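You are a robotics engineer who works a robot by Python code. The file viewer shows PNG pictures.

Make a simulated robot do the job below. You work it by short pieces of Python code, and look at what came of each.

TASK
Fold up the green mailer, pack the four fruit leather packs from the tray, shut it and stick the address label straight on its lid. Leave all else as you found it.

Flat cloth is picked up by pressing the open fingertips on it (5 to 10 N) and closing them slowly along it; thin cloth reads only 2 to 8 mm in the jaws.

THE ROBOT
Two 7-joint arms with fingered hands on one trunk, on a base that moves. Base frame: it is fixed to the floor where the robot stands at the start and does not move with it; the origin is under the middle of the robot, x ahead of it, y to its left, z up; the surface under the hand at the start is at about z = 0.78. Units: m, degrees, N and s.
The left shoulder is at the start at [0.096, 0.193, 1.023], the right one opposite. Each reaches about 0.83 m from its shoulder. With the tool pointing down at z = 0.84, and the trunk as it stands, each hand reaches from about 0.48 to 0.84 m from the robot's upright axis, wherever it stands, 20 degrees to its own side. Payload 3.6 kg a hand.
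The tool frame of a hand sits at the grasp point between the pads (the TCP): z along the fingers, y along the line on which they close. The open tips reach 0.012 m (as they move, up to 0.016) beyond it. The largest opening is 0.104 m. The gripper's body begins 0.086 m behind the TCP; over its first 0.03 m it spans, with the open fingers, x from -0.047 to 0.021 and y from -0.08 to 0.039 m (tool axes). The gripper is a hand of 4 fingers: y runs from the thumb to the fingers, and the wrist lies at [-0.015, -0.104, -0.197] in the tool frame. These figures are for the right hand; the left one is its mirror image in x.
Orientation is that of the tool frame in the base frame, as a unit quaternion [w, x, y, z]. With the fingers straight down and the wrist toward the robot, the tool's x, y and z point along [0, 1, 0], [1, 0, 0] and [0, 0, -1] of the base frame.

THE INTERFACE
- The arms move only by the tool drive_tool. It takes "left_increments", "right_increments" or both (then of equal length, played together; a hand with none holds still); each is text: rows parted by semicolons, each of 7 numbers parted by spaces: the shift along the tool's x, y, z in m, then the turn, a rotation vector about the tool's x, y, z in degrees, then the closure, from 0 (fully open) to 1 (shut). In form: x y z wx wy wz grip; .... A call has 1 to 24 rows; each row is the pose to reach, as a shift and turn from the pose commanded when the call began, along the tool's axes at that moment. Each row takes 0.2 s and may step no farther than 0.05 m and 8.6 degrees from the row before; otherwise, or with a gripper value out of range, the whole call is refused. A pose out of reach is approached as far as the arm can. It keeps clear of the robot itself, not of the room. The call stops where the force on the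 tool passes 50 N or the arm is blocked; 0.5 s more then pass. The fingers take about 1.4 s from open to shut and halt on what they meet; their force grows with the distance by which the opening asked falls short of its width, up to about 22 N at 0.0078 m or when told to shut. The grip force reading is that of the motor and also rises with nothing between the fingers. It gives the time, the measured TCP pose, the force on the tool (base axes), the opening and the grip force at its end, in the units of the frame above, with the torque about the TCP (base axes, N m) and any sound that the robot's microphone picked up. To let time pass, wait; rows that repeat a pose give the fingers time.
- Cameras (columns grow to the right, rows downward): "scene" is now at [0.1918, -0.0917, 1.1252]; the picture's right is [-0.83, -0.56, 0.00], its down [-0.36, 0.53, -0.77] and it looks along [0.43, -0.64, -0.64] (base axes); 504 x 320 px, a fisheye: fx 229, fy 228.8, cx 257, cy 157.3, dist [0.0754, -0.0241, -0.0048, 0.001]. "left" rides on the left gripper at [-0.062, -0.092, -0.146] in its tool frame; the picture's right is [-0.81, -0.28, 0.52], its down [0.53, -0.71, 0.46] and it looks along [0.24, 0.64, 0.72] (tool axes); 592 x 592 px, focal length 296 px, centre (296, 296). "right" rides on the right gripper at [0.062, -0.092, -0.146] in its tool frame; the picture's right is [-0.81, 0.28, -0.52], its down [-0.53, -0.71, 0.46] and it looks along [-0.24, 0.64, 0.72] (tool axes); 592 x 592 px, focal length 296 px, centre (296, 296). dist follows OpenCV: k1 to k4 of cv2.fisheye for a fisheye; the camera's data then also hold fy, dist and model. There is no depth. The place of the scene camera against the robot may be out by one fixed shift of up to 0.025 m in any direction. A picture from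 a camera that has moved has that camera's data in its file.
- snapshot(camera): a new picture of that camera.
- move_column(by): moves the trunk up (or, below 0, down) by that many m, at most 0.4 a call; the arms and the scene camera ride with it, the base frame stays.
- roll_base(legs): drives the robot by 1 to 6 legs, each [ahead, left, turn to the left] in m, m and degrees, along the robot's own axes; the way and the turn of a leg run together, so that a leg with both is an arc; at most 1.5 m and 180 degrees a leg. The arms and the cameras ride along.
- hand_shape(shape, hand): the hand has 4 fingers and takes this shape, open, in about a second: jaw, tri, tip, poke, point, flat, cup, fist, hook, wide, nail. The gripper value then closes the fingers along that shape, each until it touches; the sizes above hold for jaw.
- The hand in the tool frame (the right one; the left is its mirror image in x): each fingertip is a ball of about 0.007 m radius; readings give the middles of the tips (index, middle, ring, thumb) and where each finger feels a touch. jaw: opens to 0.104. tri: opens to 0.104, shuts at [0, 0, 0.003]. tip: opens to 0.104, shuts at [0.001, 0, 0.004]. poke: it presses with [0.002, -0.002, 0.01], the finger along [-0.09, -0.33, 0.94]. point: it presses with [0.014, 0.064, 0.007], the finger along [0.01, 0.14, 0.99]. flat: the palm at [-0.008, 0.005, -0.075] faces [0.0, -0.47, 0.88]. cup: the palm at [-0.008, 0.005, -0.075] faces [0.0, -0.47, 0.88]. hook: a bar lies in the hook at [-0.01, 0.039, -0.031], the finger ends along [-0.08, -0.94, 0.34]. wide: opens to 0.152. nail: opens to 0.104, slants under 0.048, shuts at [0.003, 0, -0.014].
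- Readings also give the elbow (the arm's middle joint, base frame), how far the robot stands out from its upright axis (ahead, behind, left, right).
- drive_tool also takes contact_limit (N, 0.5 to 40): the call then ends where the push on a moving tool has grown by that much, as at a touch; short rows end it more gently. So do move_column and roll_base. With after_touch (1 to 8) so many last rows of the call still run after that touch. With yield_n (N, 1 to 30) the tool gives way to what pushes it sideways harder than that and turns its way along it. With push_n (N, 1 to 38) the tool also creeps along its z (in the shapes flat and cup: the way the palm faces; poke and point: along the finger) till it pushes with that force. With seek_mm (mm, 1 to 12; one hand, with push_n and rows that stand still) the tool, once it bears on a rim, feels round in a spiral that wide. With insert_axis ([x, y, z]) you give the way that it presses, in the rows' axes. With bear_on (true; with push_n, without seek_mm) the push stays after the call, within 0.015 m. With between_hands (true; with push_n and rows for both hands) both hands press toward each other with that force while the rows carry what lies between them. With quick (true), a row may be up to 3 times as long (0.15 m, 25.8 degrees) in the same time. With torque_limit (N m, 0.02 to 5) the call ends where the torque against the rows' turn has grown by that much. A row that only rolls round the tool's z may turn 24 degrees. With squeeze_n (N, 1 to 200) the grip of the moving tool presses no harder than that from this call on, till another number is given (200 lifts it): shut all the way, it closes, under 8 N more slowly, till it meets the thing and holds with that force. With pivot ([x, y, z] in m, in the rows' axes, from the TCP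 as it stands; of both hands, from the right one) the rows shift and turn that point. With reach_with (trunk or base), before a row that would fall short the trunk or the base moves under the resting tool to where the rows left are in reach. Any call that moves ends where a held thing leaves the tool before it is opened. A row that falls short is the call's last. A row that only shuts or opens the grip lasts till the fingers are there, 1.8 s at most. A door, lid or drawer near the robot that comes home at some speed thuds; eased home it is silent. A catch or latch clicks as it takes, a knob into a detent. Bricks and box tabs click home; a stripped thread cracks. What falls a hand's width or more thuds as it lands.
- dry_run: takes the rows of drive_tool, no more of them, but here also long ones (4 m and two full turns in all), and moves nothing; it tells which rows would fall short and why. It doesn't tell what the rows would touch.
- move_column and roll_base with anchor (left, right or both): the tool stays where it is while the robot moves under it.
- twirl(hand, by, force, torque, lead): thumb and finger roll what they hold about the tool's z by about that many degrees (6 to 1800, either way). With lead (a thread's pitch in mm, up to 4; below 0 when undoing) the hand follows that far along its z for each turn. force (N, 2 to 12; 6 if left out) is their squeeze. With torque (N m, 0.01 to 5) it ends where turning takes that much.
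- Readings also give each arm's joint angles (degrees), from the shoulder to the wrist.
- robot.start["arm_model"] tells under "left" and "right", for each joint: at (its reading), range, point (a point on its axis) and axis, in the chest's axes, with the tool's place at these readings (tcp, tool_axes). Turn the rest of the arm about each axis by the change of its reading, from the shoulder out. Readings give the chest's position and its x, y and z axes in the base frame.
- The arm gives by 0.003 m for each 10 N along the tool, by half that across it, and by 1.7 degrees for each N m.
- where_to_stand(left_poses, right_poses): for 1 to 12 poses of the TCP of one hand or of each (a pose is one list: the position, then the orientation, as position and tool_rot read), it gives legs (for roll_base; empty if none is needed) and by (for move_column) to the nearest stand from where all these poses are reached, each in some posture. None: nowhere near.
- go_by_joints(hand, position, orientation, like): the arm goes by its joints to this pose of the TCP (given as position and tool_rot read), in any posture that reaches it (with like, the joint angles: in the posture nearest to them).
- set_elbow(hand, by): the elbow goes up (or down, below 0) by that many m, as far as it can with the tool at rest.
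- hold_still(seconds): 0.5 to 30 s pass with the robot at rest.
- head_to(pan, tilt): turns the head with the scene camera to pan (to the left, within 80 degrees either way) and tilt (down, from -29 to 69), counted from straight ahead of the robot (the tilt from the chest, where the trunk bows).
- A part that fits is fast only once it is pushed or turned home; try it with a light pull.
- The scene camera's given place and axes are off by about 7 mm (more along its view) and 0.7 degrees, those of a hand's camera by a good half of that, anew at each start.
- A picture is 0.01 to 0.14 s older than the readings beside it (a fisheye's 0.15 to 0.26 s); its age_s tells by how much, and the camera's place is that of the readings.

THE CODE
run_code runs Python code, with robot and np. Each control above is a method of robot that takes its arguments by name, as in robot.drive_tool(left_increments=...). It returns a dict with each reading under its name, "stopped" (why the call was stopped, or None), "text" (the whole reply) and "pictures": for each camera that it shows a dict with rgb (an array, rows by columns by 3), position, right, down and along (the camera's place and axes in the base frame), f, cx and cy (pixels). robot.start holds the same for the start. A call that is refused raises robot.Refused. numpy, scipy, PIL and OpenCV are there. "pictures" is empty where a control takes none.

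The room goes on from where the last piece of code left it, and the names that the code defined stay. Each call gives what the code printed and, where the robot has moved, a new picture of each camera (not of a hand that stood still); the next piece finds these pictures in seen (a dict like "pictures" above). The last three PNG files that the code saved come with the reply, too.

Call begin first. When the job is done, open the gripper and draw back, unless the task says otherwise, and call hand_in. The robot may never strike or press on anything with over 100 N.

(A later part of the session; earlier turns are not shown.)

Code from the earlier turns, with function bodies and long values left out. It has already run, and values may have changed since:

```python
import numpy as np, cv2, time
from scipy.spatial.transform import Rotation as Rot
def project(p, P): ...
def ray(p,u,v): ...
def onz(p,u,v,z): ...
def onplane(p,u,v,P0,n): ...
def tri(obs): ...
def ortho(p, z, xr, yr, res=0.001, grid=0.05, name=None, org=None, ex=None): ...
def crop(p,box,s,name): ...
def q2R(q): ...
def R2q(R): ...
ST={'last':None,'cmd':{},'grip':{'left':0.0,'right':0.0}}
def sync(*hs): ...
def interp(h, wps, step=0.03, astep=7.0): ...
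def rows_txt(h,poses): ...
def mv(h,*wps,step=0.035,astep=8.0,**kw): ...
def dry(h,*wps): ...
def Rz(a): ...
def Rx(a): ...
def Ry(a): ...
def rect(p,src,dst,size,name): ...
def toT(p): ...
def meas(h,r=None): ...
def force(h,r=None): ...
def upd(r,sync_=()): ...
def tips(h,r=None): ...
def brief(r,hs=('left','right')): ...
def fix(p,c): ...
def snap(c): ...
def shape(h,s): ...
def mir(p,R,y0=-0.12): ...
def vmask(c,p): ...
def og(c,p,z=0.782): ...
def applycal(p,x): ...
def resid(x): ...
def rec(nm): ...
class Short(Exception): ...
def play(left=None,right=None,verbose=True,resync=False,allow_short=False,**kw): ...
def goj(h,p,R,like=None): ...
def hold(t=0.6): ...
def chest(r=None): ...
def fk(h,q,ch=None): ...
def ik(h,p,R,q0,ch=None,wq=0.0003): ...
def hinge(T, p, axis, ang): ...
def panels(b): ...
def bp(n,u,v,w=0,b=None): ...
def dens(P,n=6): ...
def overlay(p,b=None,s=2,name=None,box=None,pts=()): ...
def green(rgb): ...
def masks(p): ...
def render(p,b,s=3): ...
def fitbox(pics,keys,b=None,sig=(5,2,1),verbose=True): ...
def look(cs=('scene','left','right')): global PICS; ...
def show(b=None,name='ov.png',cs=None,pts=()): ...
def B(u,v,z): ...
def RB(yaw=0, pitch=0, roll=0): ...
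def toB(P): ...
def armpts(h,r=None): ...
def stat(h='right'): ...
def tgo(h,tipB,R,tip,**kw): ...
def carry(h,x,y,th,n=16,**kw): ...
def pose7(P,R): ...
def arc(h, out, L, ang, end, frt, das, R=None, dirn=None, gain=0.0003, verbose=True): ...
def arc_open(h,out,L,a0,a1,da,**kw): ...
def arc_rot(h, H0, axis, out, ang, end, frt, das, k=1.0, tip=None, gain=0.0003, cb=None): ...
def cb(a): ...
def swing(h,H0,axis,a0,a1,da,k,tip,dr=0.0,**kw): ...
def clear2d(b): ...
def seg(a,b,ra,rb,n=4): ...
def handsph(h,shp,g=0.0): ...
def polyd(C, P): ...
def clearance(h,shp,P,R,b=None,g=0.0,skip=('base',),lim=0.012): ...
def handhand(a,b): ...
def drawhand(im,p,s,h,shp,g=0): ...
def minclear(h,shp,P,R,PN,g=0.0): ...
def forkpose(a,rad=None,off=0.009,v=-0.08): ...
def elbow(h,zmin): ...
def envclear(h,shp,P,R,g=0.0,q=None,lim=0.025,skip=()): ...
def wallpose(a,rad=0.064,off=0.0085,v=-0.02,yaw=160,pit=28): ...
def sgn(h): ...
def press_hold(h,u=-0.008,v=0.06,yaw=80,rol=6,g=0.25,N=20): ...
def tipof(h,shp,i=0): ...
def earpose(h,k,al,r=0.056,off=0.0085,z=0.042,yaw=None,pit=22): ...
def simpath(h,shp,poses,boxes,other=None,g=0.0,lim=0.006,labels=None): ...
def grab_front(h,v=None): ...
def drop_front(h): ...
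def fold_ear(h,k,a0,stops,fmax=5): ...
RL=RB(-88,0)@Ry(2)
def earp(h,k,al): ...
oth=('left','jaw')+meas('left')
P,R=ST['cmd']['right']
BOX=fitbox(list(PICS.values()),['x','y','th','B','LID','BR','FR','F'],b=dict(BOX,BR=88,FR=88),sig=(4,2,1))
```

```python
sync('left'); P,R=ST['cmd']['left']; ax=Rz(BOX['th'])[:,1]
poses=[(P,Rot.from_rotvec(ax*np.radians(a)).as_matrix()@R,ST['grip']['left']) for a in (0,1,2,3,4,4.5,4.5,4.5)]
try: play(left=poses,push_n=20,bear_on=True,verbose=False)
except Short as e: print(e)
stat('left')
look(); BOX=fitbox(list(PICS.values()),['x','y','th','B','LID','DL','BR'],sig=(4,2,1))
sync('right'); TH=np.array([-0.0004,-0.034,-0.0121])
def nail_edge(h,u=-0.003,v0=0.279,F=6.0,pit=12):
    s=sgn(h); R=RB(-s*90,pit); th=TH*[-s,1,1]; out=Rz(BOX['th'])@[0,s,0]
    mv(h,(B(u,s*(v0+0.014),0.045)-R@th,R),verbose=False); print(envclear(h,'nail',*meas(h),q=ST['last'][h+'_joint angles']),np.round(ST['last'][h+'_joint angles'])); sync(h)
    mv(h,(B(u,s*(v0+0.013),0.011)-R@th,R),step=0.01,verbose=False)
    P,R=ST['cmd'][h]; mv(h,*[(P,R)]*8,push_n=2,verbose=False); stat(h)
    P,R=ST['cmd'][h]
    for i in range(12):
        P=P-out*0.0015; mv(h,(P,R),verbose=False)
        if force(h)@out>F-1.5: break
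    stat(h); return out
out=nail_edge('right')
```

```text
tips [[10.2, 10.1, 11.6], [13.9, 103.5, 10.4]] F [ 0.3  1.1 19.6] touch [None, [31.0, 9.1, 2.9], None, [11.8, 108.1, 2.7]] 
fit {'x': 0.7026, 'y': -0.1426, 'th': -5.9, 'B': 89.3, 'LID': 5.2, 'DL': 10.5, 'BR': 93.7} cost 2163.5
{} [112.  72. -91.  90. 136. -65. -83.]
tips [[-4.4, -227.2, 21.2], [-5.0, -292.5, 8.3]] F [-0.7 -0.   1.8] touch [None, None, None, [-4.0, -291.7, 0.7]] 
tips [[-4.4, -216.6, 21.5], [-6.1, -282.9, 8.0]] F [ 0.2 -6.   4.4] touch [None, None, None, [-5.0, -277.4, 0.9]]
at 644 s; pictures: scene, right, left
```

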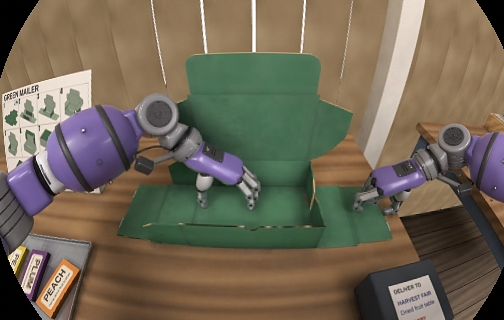

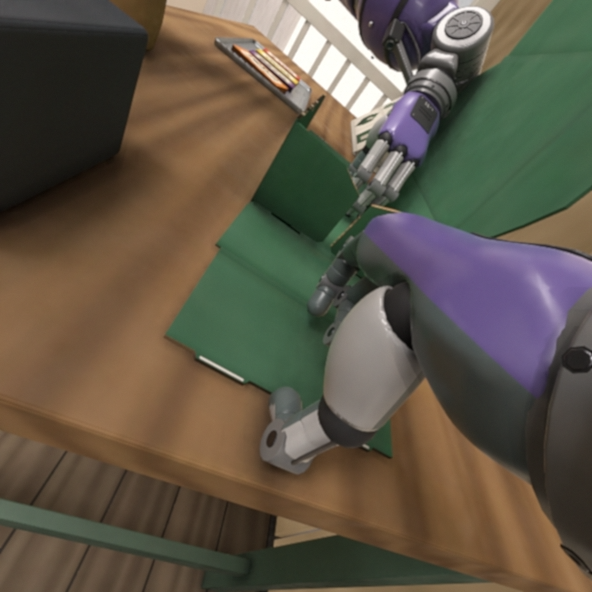

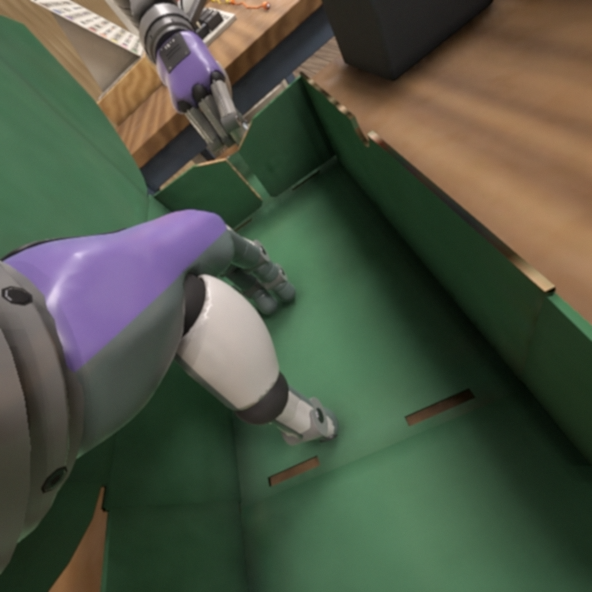

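```python
ang=arc('right',out,0.079,0,40,lambda a:6.0 if a<10 else 4.0,lambda a:1.2 if a<3 else (2.5 if a<12 else 4))
look(); b=fitbox(list(PICS.values()),['x','y','th','SR','IR'],b=dict(BOX,SR=3,IR=ang-5 if ST['last'].get('right_touch') else 5),sig=(5,3,1)); show(b)
```

```text
1.2 fr,ft 6.0 4.4 tips [[-4.3, -216.5, 21.9], [-6.0, -282.8, 8.4]] F [-0.4 -4.7  1.8] touch [None, None, None, [-5.0, -278.3, 1.2]] 
2.4 fr,ft 4.7 1.7 tips [[-2.7, -217.4, 22.1], [-4.2, -283.7, 8.4]] F [ 0.  -6.4 -0.5] touch [None, None, None, [-1.7, -278.6, 1.5]] 
3.6 fr,ft 6.3 -0.8 tips [[-4.8, -216.7, 24.7], [-6.3, -283.0, 11.0]] F [ 0.7 -8.5 -0.1] touch [None, None, None, [-4.2, -278.2, 3.9]] 
6.1 fr,ft 8.5 -0.6 tips [[-4.1, -216.0, 26.9], [-6.2, -282.2, 14.1]] F [ 0.4 -7.3  0.5] touch [None, None, None, [-3.3, -276.5, 7.1]] 
8.6 fr,ft 7.3 -0.3 tips [[-3.1, -217.0, 31.0], [-5.2, -283.2, 18.2]] F [ 0.9 -7.4  0.3] touch [None, None, None, [-2.8, -277.6, 10.4]] 
11.1 fr,ft 7.3 -0.8 tips [[-4.7, -216.8, 34.4], [-6.8, -283.0, 21.6]] F [ 1.4 -7.1  0.3] touch [None, None, None, [-4.5, -276.8, 13.1]] 
13.6 fr,ft 7.0 -1.1 tips [[-4.1, -215.9, 38.6], [-6.2, -282.1, 25.8]] F [ 0.4 -5.9  0. ] touch [None, None, None, [-3.0, -276.4, 17.6]] 
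17.6 fr,ft 5.8 -1.4 tips [[-3.6, -215.3, 42.7], [-6.2, -281.2, 30.3]] F [-0.  -5.6  1.1] touch [None, None, None, [-2.4, -274.7, 21.7]] 
21.6 fr,ft 5.7 -0.6 tips [[-4.5, -214.0, 48.6], [-7.3, -279.4, 34.4]] F [ 1.  -6.5  0.8] touch [None, None, None, [-3.9, -275.1, 27.2]] 
25.6 fr,ft 6.3 -1.6 tips [[-3.5, -211.1, 54.0], [-5.6, -277.7, 40.7]] F [ 1.2 -5.5  0.3] touch [None, None, None, [-2.1, -271.3, 32.6]] 
29.6 fr,ft 5.1 -2.1 tips [[-2.9, -209.7, 59.6], [-4.8, -276.3, 46.3]] F [ 1.3 -5.7  0. ] touch [None, None, None, [-1.6, -269.6, 39.4]] 
33.6 fr,ft 4.9 -2.8 tips [[-4.0, -206.7, 64.7], [-5.7, -272.7, 52.8]] F [-0.2 -5.8  1.9] touch [None, None, None, [-2.6, -267.4, 44.7]] 
37.6 fr,ft 5.9 -1.6 tips [[-3.2, -204.1, 70.4], [-5.3, -270.6, 56.5]] F [-1.6 -5.4  0.6] touch [None, None, None, [-2.5, -264.3, 49.8]] 
41.6 fr,ft 4.7 -2.8 tips [[-3.5, -201.2, 74.9], [-5.6, -267.7, 61.0]] F [-0.4 -4.3  2. ] touch [None, None, None, [-2.0, -261.3, 53.2]] 
fit {'x': 0.7004, 'y': -0.1425, 'th': -5.8, 'SR': 3.5, 'IR': 35.7} cost 1431.8
at 653 s; pictures: scene, right, ov.png
```

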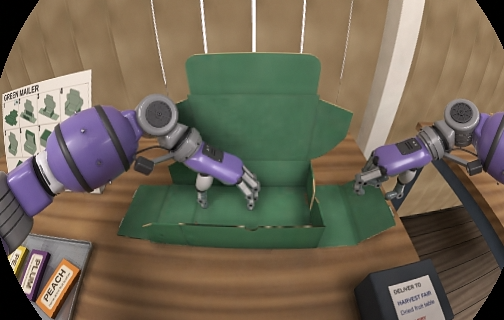

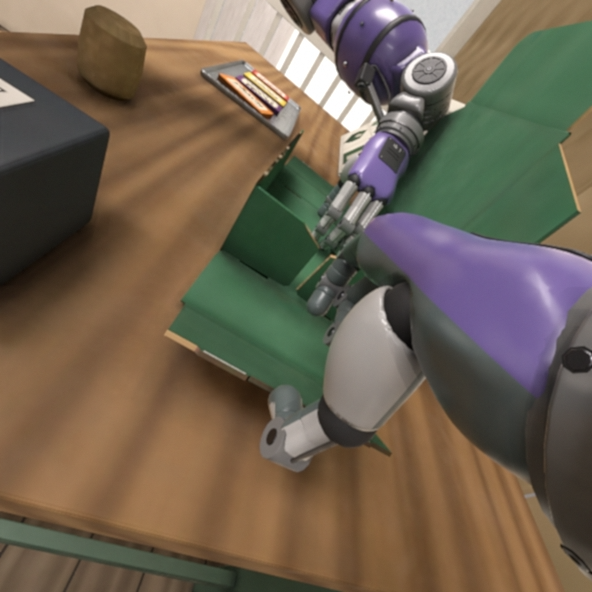

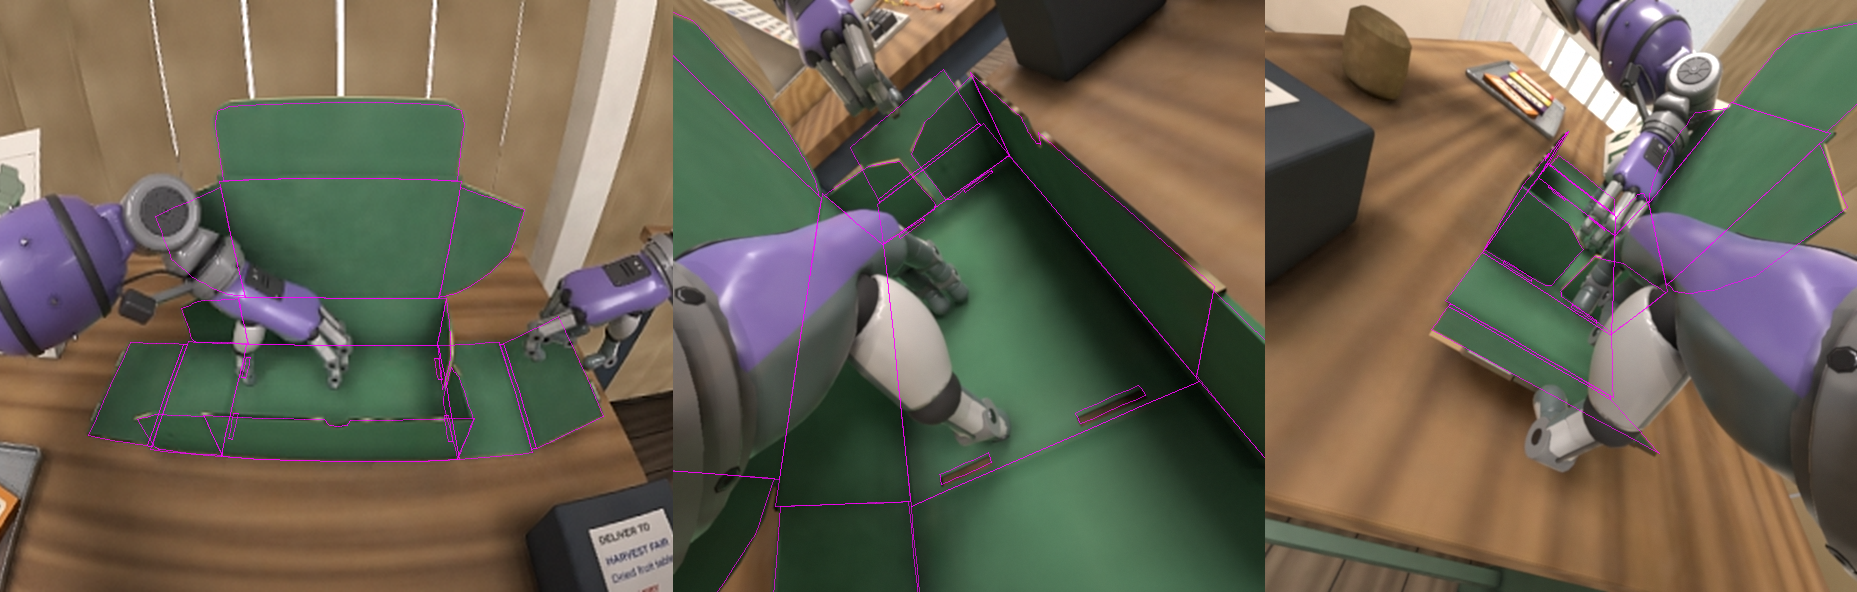

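```python
BOX=b
def chain(h,S,I,d=0.076,off=0.0,u=-0.003):
    # point on the inner flap, d from the roll, off outside its outer face
    s=sgn(h); n='L' if h=='left' else 'R'
    return bp('I'+n,u,s*(0.203+d),-off,dict(BOX,**{'S'+n:S,'I'+n:I}))
def follow(h,SI0,SI1,n,**kw):
    P,R=ST['cmd'][h]; T0=chain(h,*SI0)
    poses=[(P+chain(h,*(np.array(SI0)+(np.array(SI1)-np.array(SI0))*t))-T0,R,ST['grip'][h]) for t in np.linspace(0,1,n+1)[1:]]
    r=play(**{h:poses},verbose=False,**kw); print(SI1,end=' '); stat(h); return r
cur=(3.5,36)
for nxt in [(6,41),(10,44),(16,45),(25,45),(36,44),(46,42)]:
    r=follow('right',cur,nxt,4); cur=nxt
    if not r.get('right_touch'): break
look(); b=fitbox(list(PICS.values()),['x','y','th','SR','IR','B','LID'],b=dict(BOX,SR=cur[0],IR=cur[1]) if r.get('right_touch') else dict(BOX,SR=2,IR=10),sig=(5,3,1)); show(b)
```

```text
(6, 41) tips [[-1.7, -192.6, 84.8], [-4.1, -259.0, 70.7]] F [-0.1 -3.6  1.7] touch [None, None, None, [-4.6, -253.2, 65.4]] 
(10, 44) tips [[-2.1, -184.0, 97.3], [-3.7, -249.5, 83.5]] F [ 0.4 -2.5  0.8] touch [None, None, None, [-2.7, -244.0, 76.7]] 
(16, 45) tips [[-2.1, -173.4, 111.5], [-4.5, -239.8, 98.0]] F [ 0.8 -1.9 -0.3] touch [None, None, None, [-2.9, -234.5, 90.8]] 
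(25, 45) tips [[-1.9, -158.2, 127.3], [-4.4, -224.7, 113.8]] F [ 0.3 -2.   0.8] touch [None, None, None, [-2.1, -218.6, 106.6]] 
(36, 44) tips [[-0.4, -136.5, 144.2], [-3.0, -203.0, 130.9]] F [-0.7 -1.   0.4] touch [None, None, None, [-0.3, -196.9, 123.7]] 
(46, 42) tips [[-2.4, -118.0, 156.8], [-5.0, -184.4, 143.4]] F [-0.5 -1.  -0.6] touch [None, None, None, [-0.4, -177.6, 135.8]] 
fit {'x': 0.7018, 'y': -0.1431, 'th': -5.8, 'SR': 43.2, 'IR': 47.5, 'B': 88.0, 'LID': 7.0} cost 1187.8
at 660 s; pictures: scene, right, ov.png
```

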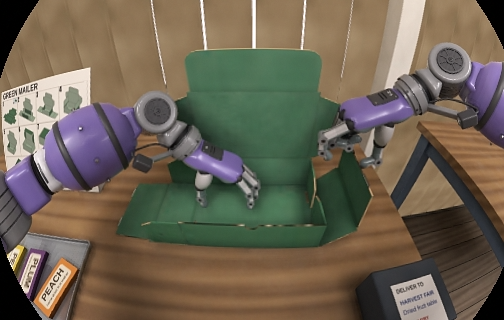

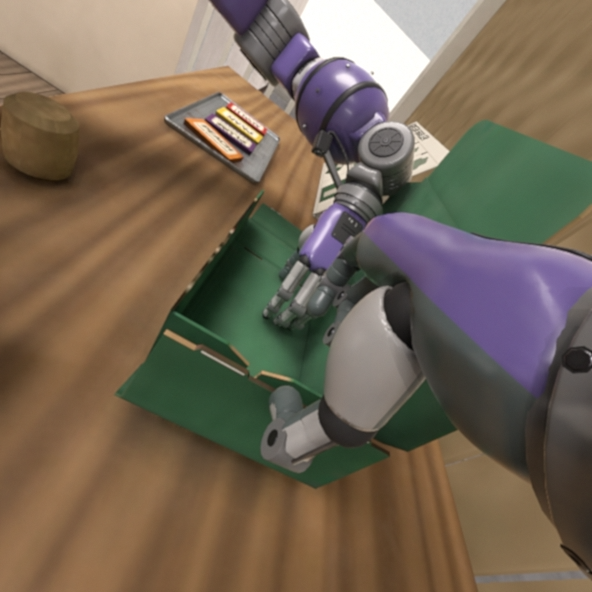

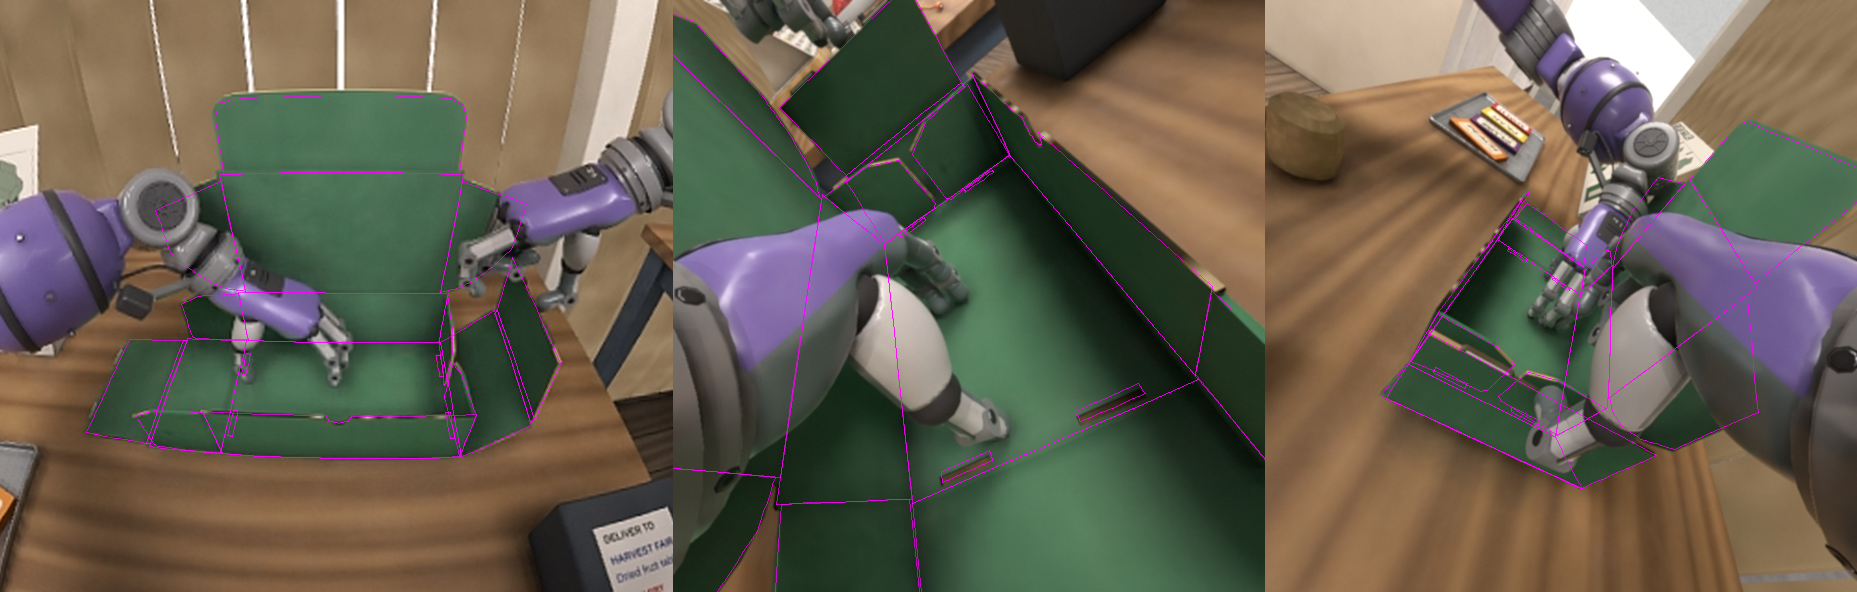

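```python
BOX=b
sync('left'); P,R=ST['cmd']['left']; ax=Rz(BOX['th'])[:,1]
poses=[(P,Rot.from_rotvec(ax*np.radians(a)).as_matrix()@R,ST['grip']['left']) for a in (0,1,2,3,4,4,4)]
try: play(left=poses,push_n=20,bear_on=True,verbose=False)
except Short as e: print(e)
stat('left')
look(); BOX=fitbox(list(PICS.values()),['x','y','th','SR','IR','B','LID'],sig=(3,1))
cur=(BOX['SR'],BOX['IR'])
for nxt in [(52,46),(62,45)]:
    r=follow('right',cur,nxt,4); cur=nxt
    if not r.get('right_touch') or np.linalg.norm(force('right'))>4.5: break
look(); BOX=fitbox(list(PICS.values()),['x','y','th','SR','IR','B','LID','DR'],b=dict(BOX,SR=cur[0],IR=cur[1]),sig=(5,3,1)); show()
```

```text
tips [[10.7, 10.8, 12.5], [14.3, 104.2, 10.4]] F [ 2.   3.4 18.8] touch [None, [31.2, 10.6, 2.5], None, None] 
fit {'x': 0.7022, 'y': -0.1429, 'th': -5.9, 'SR': 43.2, 'IR': 47.0, 'B': 84.9, 'LID': 6.5} cost 1099.7
(52, 46) tips [[-2.5, -96.4, 164.3], [-5.4, -162.3, 150.9]] F [ 0.2 -1.2  0.2] touch [None, None, None, [-1.8, -156.9, 142.5]] 
(62, 45) tips [[-3.0, -71.9, 170.0], [-4.8, -137.7, 157.7]] F [-0.  -0.8  0.1] touch [None, None, None, [-0.6, -132.4, 149.5]] 
fit {'x': 0.702, 'y': -0.1429, 'th': -6.1, 'SR': 61.9, 'IR': 47.0, 'B': 85.1, 'LID': 7.3, 'DR': -1.2} cost 1105.2
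at 665 s; pictures: scene, right, left, ov.png
```

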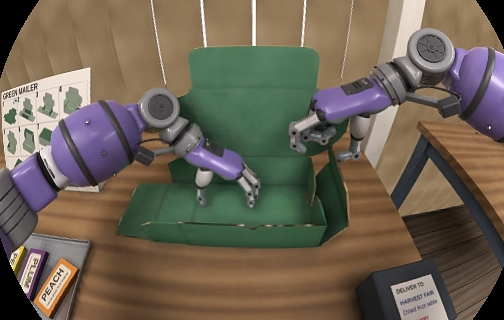

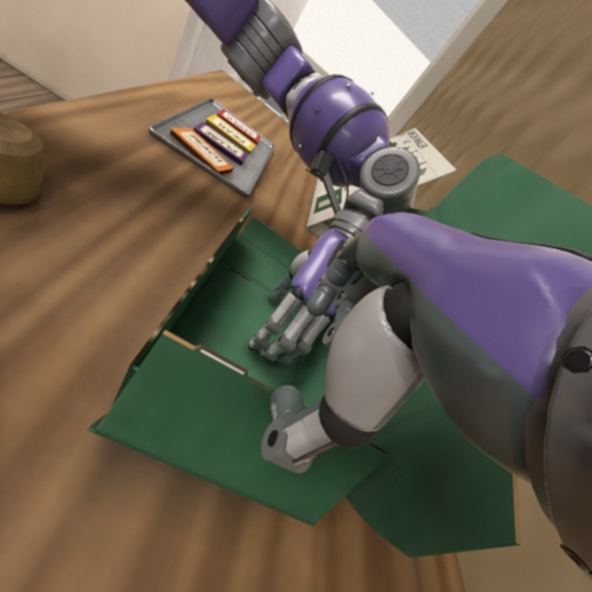

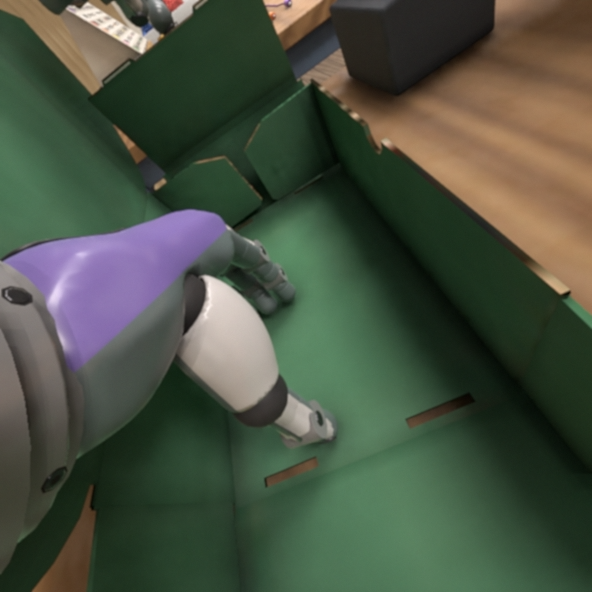

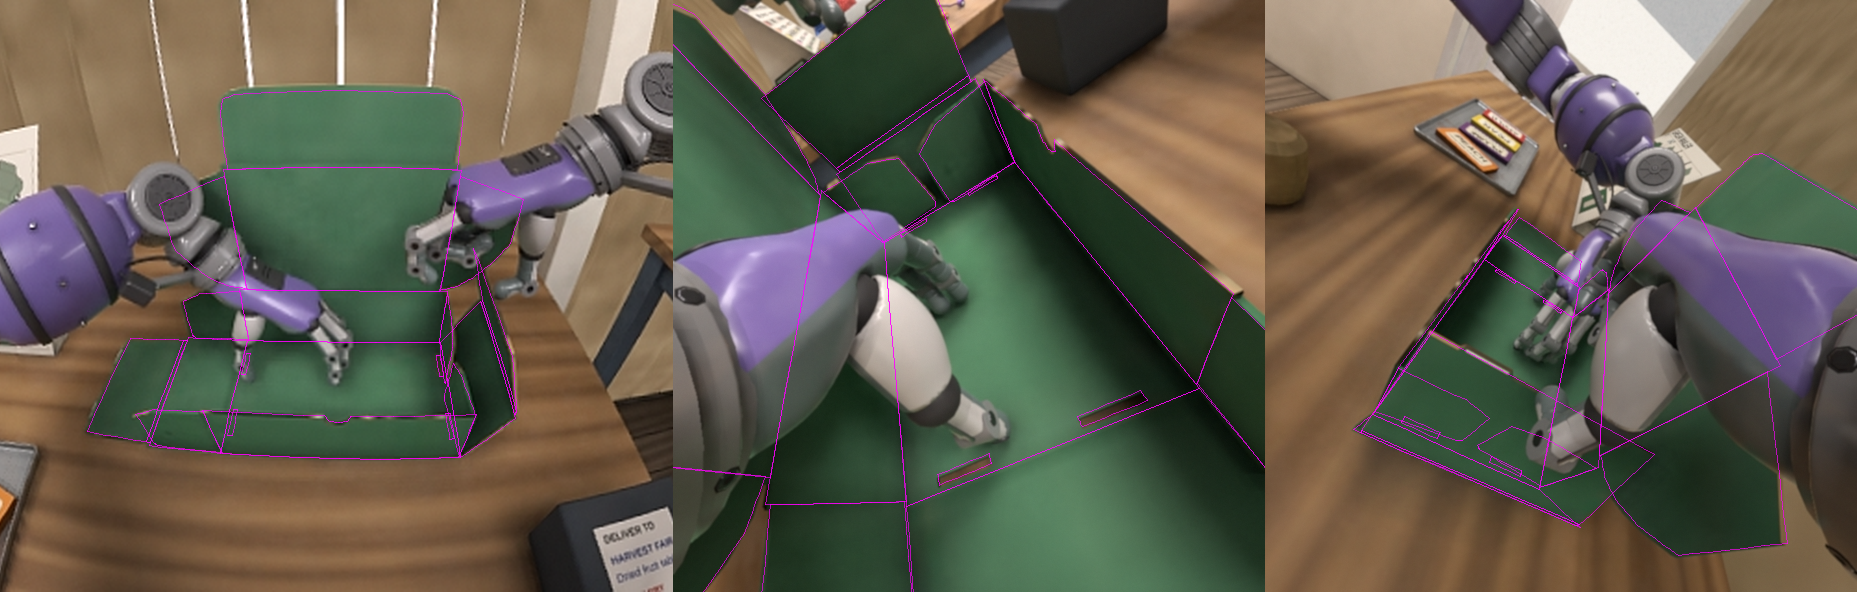

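```python
sync('left'); P,R=ST['cmd']['left']; ax=Rz(BOX['th'])[:,1]
poses=[(P,Rot.from_rotvec(ax*np.radians(-a)).as_matrix()@R,ST['grip']['left']) for a in (0,2,4,6,7,7,7)]
try: play(left=poses,push_n=20,bear_on=True,verbose=False)
except Short as e: print(e)
stat('left')
NT=TH+np.array([0,0.0068,0.0062])
R=ST['cmd']['right'][1]
def nailpose(S,I,d): return chain('right',S,I,d,0.001)-R@NT,R
print('now',np.round((ST['cmd']['right'][0]-nailpose(62,47,0.0745)[0])*1000,1))
seq=[(66,47,0.072),(72,47,0.069),(80,48,0.068),(86,50,0.068),(90,54,0.068),(90,62,0.068)]
for S,I,d_ in seq:
    P,_=nailpose(S,I,d_); hh=handhand(('right','nail',P,R),('left','jaw')+meas('left'))
    if hh<0.008: print('too near',hh); break
    mv('right',(P,R),step=0.005,verbose=False); print((S,I),round(hh,3),end=' '); stat(); cur=(S,I)
    if np.linalg.norm(force('right'))>6: break
look(); BOX=fitbox(list(PICS.values()),['x','y','th','SR','IR','B','LID','F'],b=dict(BOX,SR=cur[0],IR=cur[1],B=89),sig=(5,3,1)); show()
```

```text
tips [[10.4, 11.0, 10.8], [13.2, 104.3, 10.6]] F [-0.7  1.3 18.8] touch [None, [24.1, 10.5, 3.3], None, [9.0, 109.6, 2.9]] 
now [-0.1  1.9  5.3]
(66, 47) 0.095 tips [[-2.1, -64.9, 161.6], [-4.7, -131.3, 148.0]] F [-0.7 -0.6  1.4] touch [None, None, None, [-0.9, -125.5, 139.0]] 
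(72, 47) 0.082 tips [[-2.0, -51.7, 159.9], [-4.6, -118.2, 146.3]] F [-0.1 -0.2  0.9] touch [None, None, None, [-1.9, -111.6, 138.1]] 
(80, 48) 0.065 tips [[-2.3, -32.3, 154.9], [-4.5, -97.7, 141.9]] F [ 0.2 -1.   0.5] touch [None, None, None, [-1.6, -92.3, 133.4]] 
(86, 50) 0.051 tips [[-2.6, -16.6, 150.1], [-4.4, -81.8, 136.0]] F [ 0.3 -1.  -0.3] touch [None, None, None, [-1.4, -77.3, 127.9]] 
(90, 54) 0.038 tips [[-3.0, -2.7, 141.3], [-4.8, -67.9, 127.2]] F [-0.8 -1.7  0.6] touch [None, None, None, [-0.7, -62.9, 119.9]] 
(90, 62) 0.029 tips [[-2.0, 1.7, 133.8], [-3.4, -64.1, 121.0]] F [ 0.6 -1.4  0.8] touch [None, None, None, [-0.9, -58.4, 112.7]] 
fit {'x': 0.7004, 'y': -0.1434, 'th': -5.7, 'SR': 90.6, 'IR': 64.0, 'B': 84.6, 'LID': 7.6, 'F': 90.2} cost 2024.3
at 673 s; pictures: scene, right, left, ov.png
```

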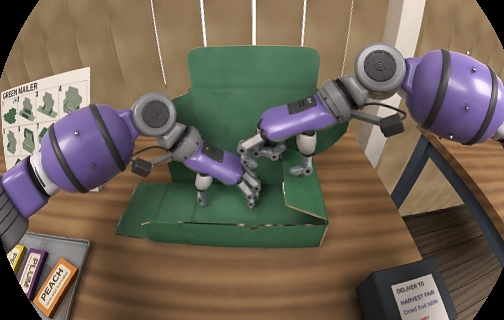

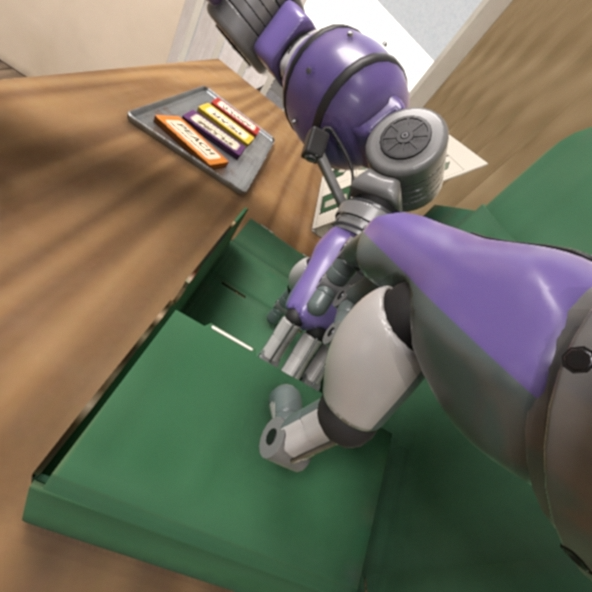

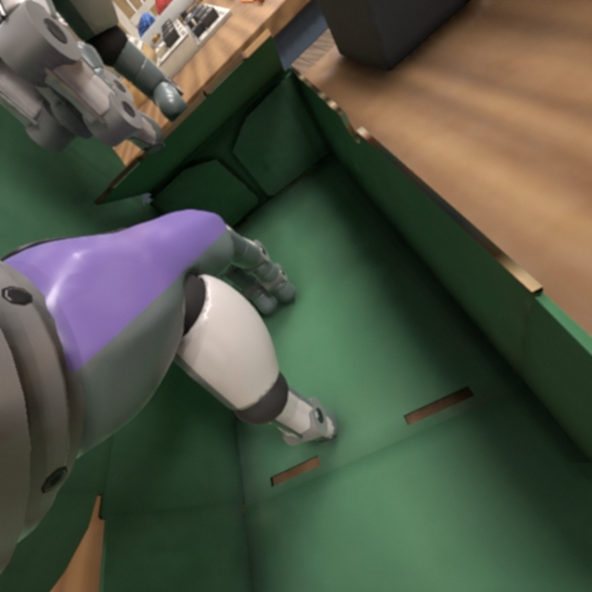

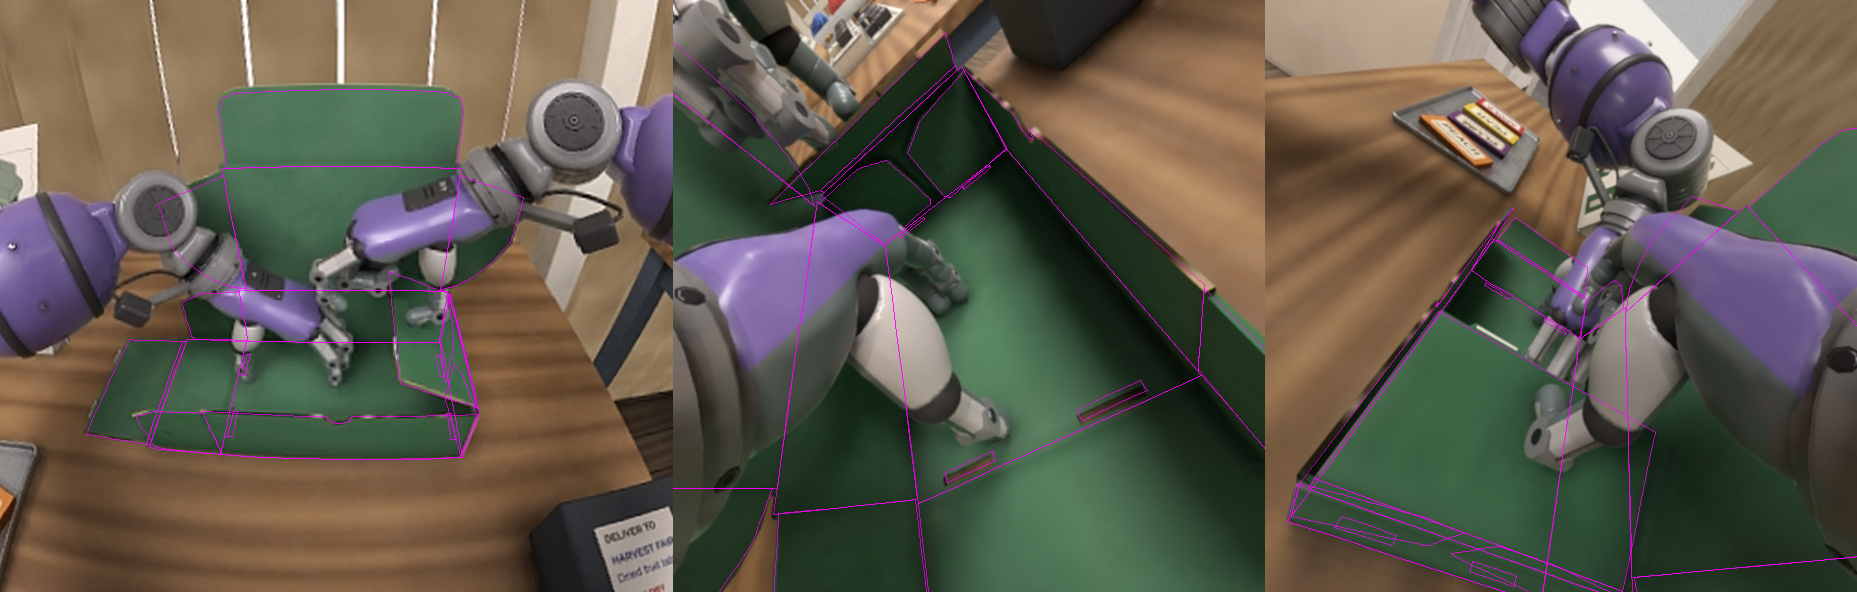

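```python
for S,I,d_ in [(85,50,0.068),(74,38,0.068),(62,26,0.068),(52,18,0.068),(44,12,0.066)]:
    P,_=nailpose(S,I,d_); mv('right',(P,R),step=0.008,verbose=False); stat()
    if not ST['last'].get('right_touch'): break
P,R=ST['cmd']['right']; mv('right',(P+Rz(BOX['th'])@[0,-0.012,0.0],R),(P+Rz(BOX['th'])@[-0.01,-0.03,0.04],R),(P+Rz(BOX['th'])@[-0.02,-0.10,0.05],R),step=0.015,verbose=False)
shape('right','jaw'); sync('right')
look(); BOX=fitbox(list(PICS.values()),['x','y','th','SR','IR','B','LID','F'],b=dict(BOX,SR=58,IR=25),sig=(8,5,3,1)); show()
def straddle(h,S,I,gapx=0.0,c=-0.011):
    s=sgn(h); Is=[20,64,90,120,150,180]
    d=np.interp(I,Is,[0.062,0.062,0.058,0.054,0.051,0.050]); ph=np.interp(I,Is,[42,42,28,14,4,-3])
    F=chain(h,S,I,d,0.0082,u=c); Fv=toB(chain(h,90,max(I,64),d,0.0082,u=c))[1]*s
    w=((0.129-Fv)/np.cos(np.radians(ph))+gapx)/2; g=float(np.clip(1-(w-0.007)/0.052,0,1))
    R=RB(-s*90,ph); return F-R@np.array([0,w,0.0035]),R,g
oth=('left','jaw')+meas('left'); q=ST['last']['right_joint angles']
for S,I in [(58,25),(75,45),(90,64),(90,90),(90,120),(90,150),(90,170),(90,180)]:
    P,R,g=straddle('right',S,I); q,e1,e2=ik('right',P,R,q)
    print((S,I),round(g,2),np.round(q).astype(int).tolist(),round(e1,3),clearance('right','jaw',P,R,dict(BOX,SR=S,IR=I),g=g,lim=0.004,skip=('base','FR','BR')),envclear('right','jaw',P,R,g,q,0.015),round(handhand(('right','jaw',P,R),oth),3))
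```

```text
tips [[-1.6, -19.1, 150.1], [-2.7, -85.9, 136.3]] F [ 0.  -0.2  0.8] touch [None, None, None, [-0.0, -80.6, 128.7]] 
tips [[-2.0, -55.9, 163.0], [-2.5, -121.8, 149.0]] F [ 0.9 -0.4  0.4] touch None 
fit {'x': 0.7023, 'y': -0.1418, 'th': -6.1, 'SR': 63.5, 'IR': 30.9, 'B': 86.8, 'LID': 5.2, 'F': 88.7} cost 945.3
(58, 25) 0.31 [94, 73, -71, 88, 164, -68, -97] 0.0 {'IR': (1, [-29, 43, 3])} {} 0.175
(75, 45) 0.31 [95, 69, -71, 95, 161, -58, -92] 0.0 {'IR': (2, [-29, 43, 3])} {} 0.118
(90, 64) 0.31 [94, 64, -73, 98, 159, -50, -92] 0.0 {'SR': (3, [0, -43, 2]), 'IR': (2, [4, 43, 3])} {} 0.064
(90, 90) 0.37 [105, 63, -81, 101, 141, -47, -75] 0.0 {'SR': (3, [0, -40, 2]), 'IR': (2, [4, 40, 3])} {} 0.044
(90, 120) 0.5 [114, 60, -89, 104, 125, -48, -58] 0.0 {'SR': (2, [0, -33, 2]), 'IR': (2, [-11, 33, 3])} {} 0.029
(90, 150) 0.69 [119, 57, -93, 104, 114, -52, -48] 0.0 {'SR': (2, [0, -23, 2]), 'IR': (1, [-29, 23, 3])} {} 0.03
(90, 170) 0.84 [120, 56, -95, 104, 111, -54, -45] 0.0 {'SR': (2, [0, -15, 2]), 'IR': (1, [4, 15, 3])} {} 0.037
(90, 180) 0.92 [121, 55, -96, 104, 109, -55, -43] 0.0 {'SR': (2, [0, -11, 2]), 'IR': (1, [-29, 11, 3])} {} 0.041
at 680 s; pictures: scene, right, ov.png
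```

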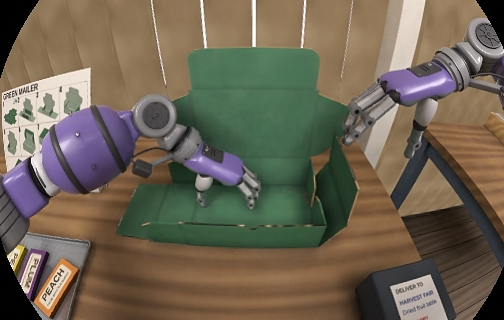

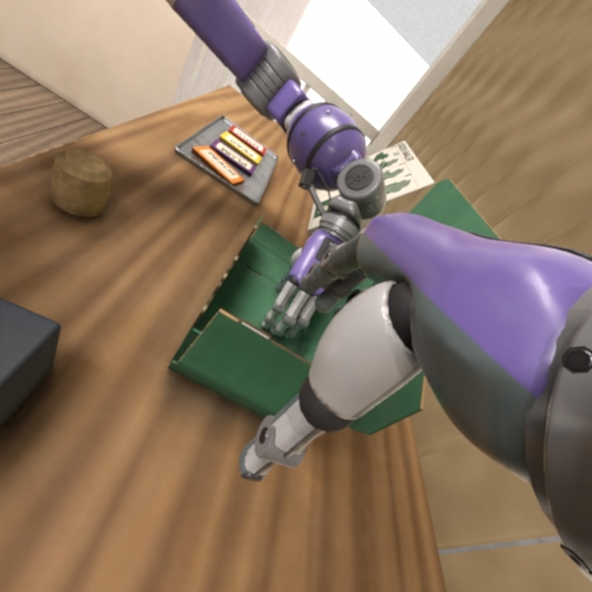

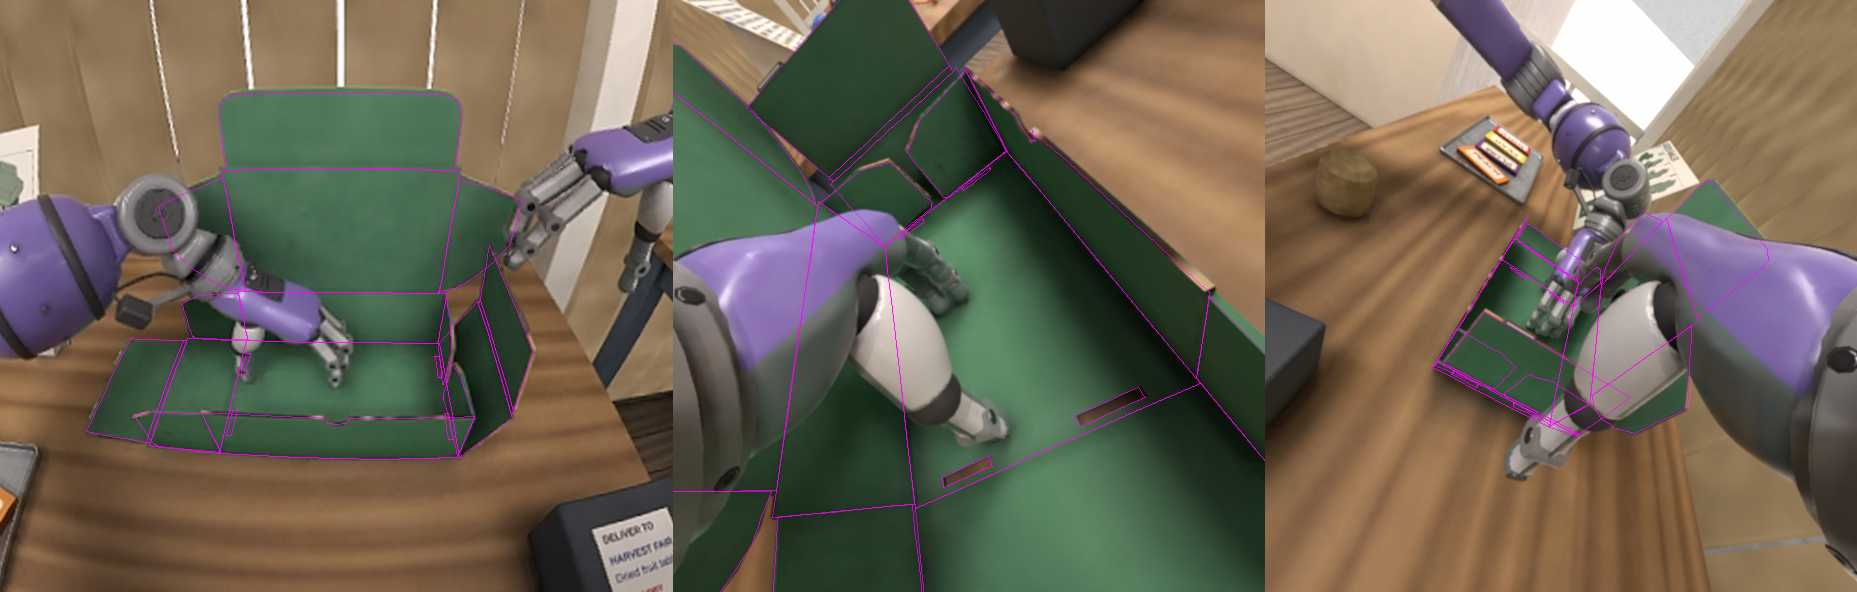

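```python
def straddle(h,S,I,gapx=0.0,c=-0.011):
    s=sgn(h); Is=[20,64,90,120,150,180]
    d=np.interp(I,Is,[0.062,0.062,0.058,0.054,0.051,0.050]); ph=np.interp(I,Is,[34,37,27,14,4,-3])
    F=chain(h,S,I,d,0.0082,u=c); Fv=toB(chain(h,90,max(I,64),d,0.0082,u=c))[1]*s
    w=((0.129-Fv)/np.cos(np.radians(ph))+gapx)/2; g=float(np.clip(1-(w-0.007)/0.052,0,1))
    R=RB(-s*90,ph); return F-R@np.array([0,w,0.0035]),R,g
def roll_to(h,a,c,n,**kw):
    r=play(**{h:[straddle(h,*(np.array(a)+(np.array(c)-np.array(a))*t)) for t in np.linspace(0,1,n+1)[1:]]},verbose=False,**kw)
    print(c,'gap',r[h+'_finger_gap'],'gf',r[h+'_grip_force'],{k:r[k] for k in r if 'sound' in k or 'hear' in k or 'micro' in k},end=' '); stat(h); return r
P,R,g=straddle('right',52,24)
mv('right',(P+Rz(BOX['th'])@[0,-0.03,0.01],R,g),verbose=False); print(np.round(ST['last']['right_joint angles']),envclear('right','jaw',*meas('right'),g,ST['last']['right_joint angles'])); sync('right')
mv('right',(P,R,g),step=0.01,verbose=False)
cur=(52,24)
for nxt,n in [((75,42),6),((90,62),6),((90,78),3),((90,92),3)]:
    r=roll_to('right',cur,nxt,n); cur=nxt
    if np.linalg.norm(force('right'))>7: break
look(); BOX=fitbox(list(PICS.values()),['x','y','th','SR','IR','B','LID','F'],b=dict(BOX,SR=cur[0],IR=cur[1]),sig=(3,1)); show()
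```

```text
[109.  77. -85.  86. 161. -73. -94.] {}
(75, 42) gap 0.0646 gf 0.0 {} tips [[-18.7, -119.8, 140.5], [-11.5, -185.4, 95.5]] F [ 0.4 -0.1  0.8] touch None 
(90, 62) gap 0.0658 gf 0.1 {} tips [[-19.2, -67.7, 117.4], [-13.0, -133.7, 70.2]] F [ 0.3 -1.   1.3] touch [None, [-2.3, -64.2, 110.1], None, None] 
(90, 78) gap 0.0688 gf 0.0 {} tips [[-19.0, -61.6, 102.1], [-13.0, -131.7, 61.4]] F [ 0.  -0.4  1.7] touch [None, [-1.7, -54.3, 97.0], None, None] 
(90, 92) gap 0.0649 gf 0.1 {} tips [[-19.0, -60.2, 88.9], [-12.8, -132.7, 54.3]] F [ 0.6 -0.8  2.2] touch [None, [-1.1, -56.1, 81.1], None, None] 
fit {'x': 0.7015, 'y': -0.1442, 'th': -5.9, 'SR': 91.0, 'IR': 87.6, 'B': 87.0, 'LID': 4.8, 'F': 89.3} cost 3418.8
at 687 s; pictures: scene, right, ov.png
```

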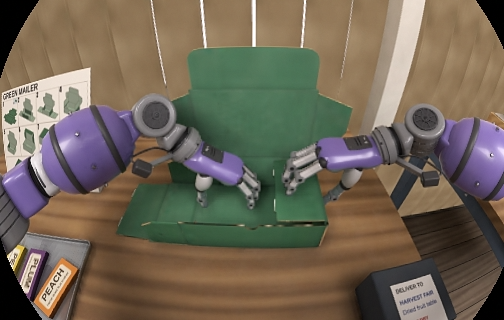

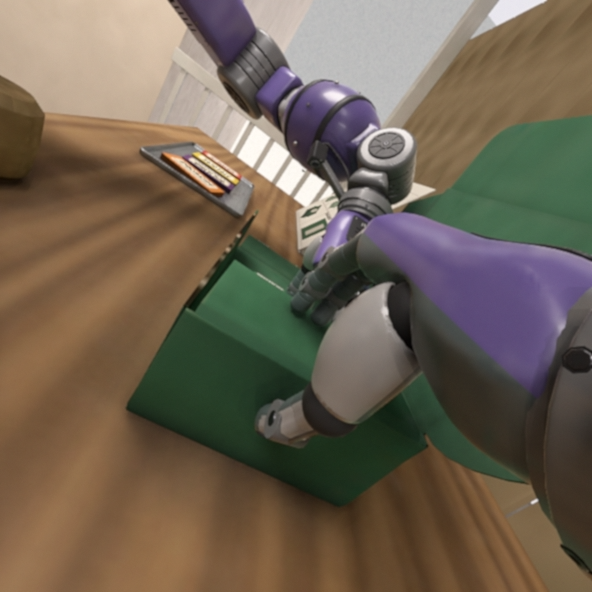

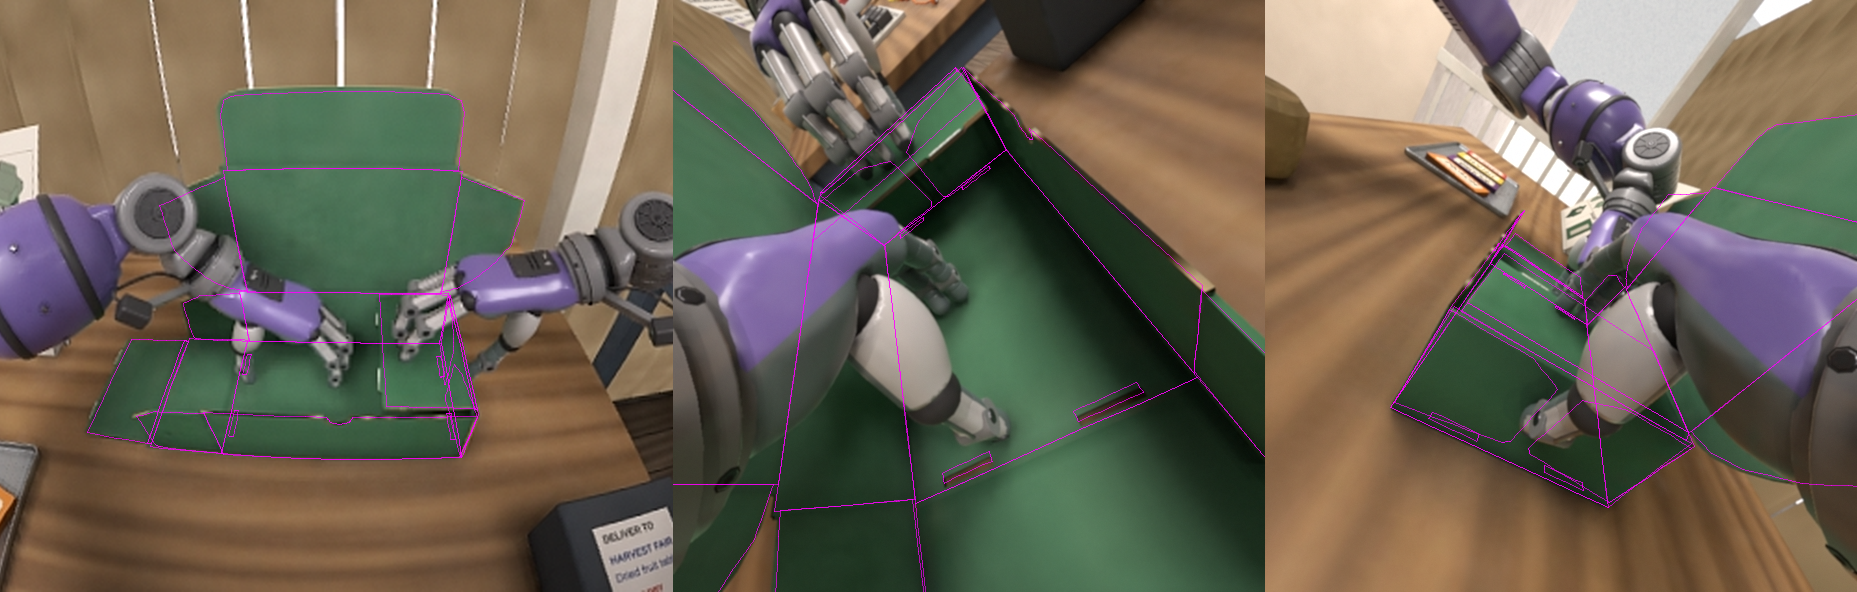

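```python
for nxt,n in [((90,106),3),((90,122),3),((90,138),3),((90,153),3)]:
    r=roll_to('right',cur,nxt,n); cur=nxt
    if np.linalg.norm(force('right'))>8: break
look(); show(dict(BOX,SR=90,IR=cur[1]-3))
```

```text
(90, 106) gap 0.0601 gf 0.0 {} tips [[-18.3, -61.6, 75.6], [-11.8, -134.4, 50.4]] F [-0.2  0.2  2.2] touch [None, [0.9, -59.6, 67.7], None, None] 
(90, 122) gap 0.0504 gf 0.0 {} tips [[-19.8, -68.8, 59.4], [-13.3, -131.6, 44.7]] F [0.1 1.1 1.8] touch [[-19.9, -71.0, 54.4], [0.4, -69.1, 51.4], None, None] 
(90, 138) gap 0.0407 gf 5.1 {} tips [[-19.3, -75.2, 47.4], [-13.8, -125.7, 43.1]] F [0.7 1.9 2.2] touch [[-19.8, -79.4, 42.8], [-2.7, -79.5, 43.6], [13.0, -81.2, 46.1], [-13.3, -120.6, 41.9]] 
(90, 153) gap 0.0305 gf 6.0 {} tips [[-17.7, -84.2, 38.3], [-12.9, -126.1, 38.9]] F [-0.7  2.   1.5] touch [[-17.5, -90.7, 36.5], [-1.4, -89.7, 36.9], None, [-12.7, -118.7, 39.6]]
at 692 s; pictures: scene, right, ov.png
```

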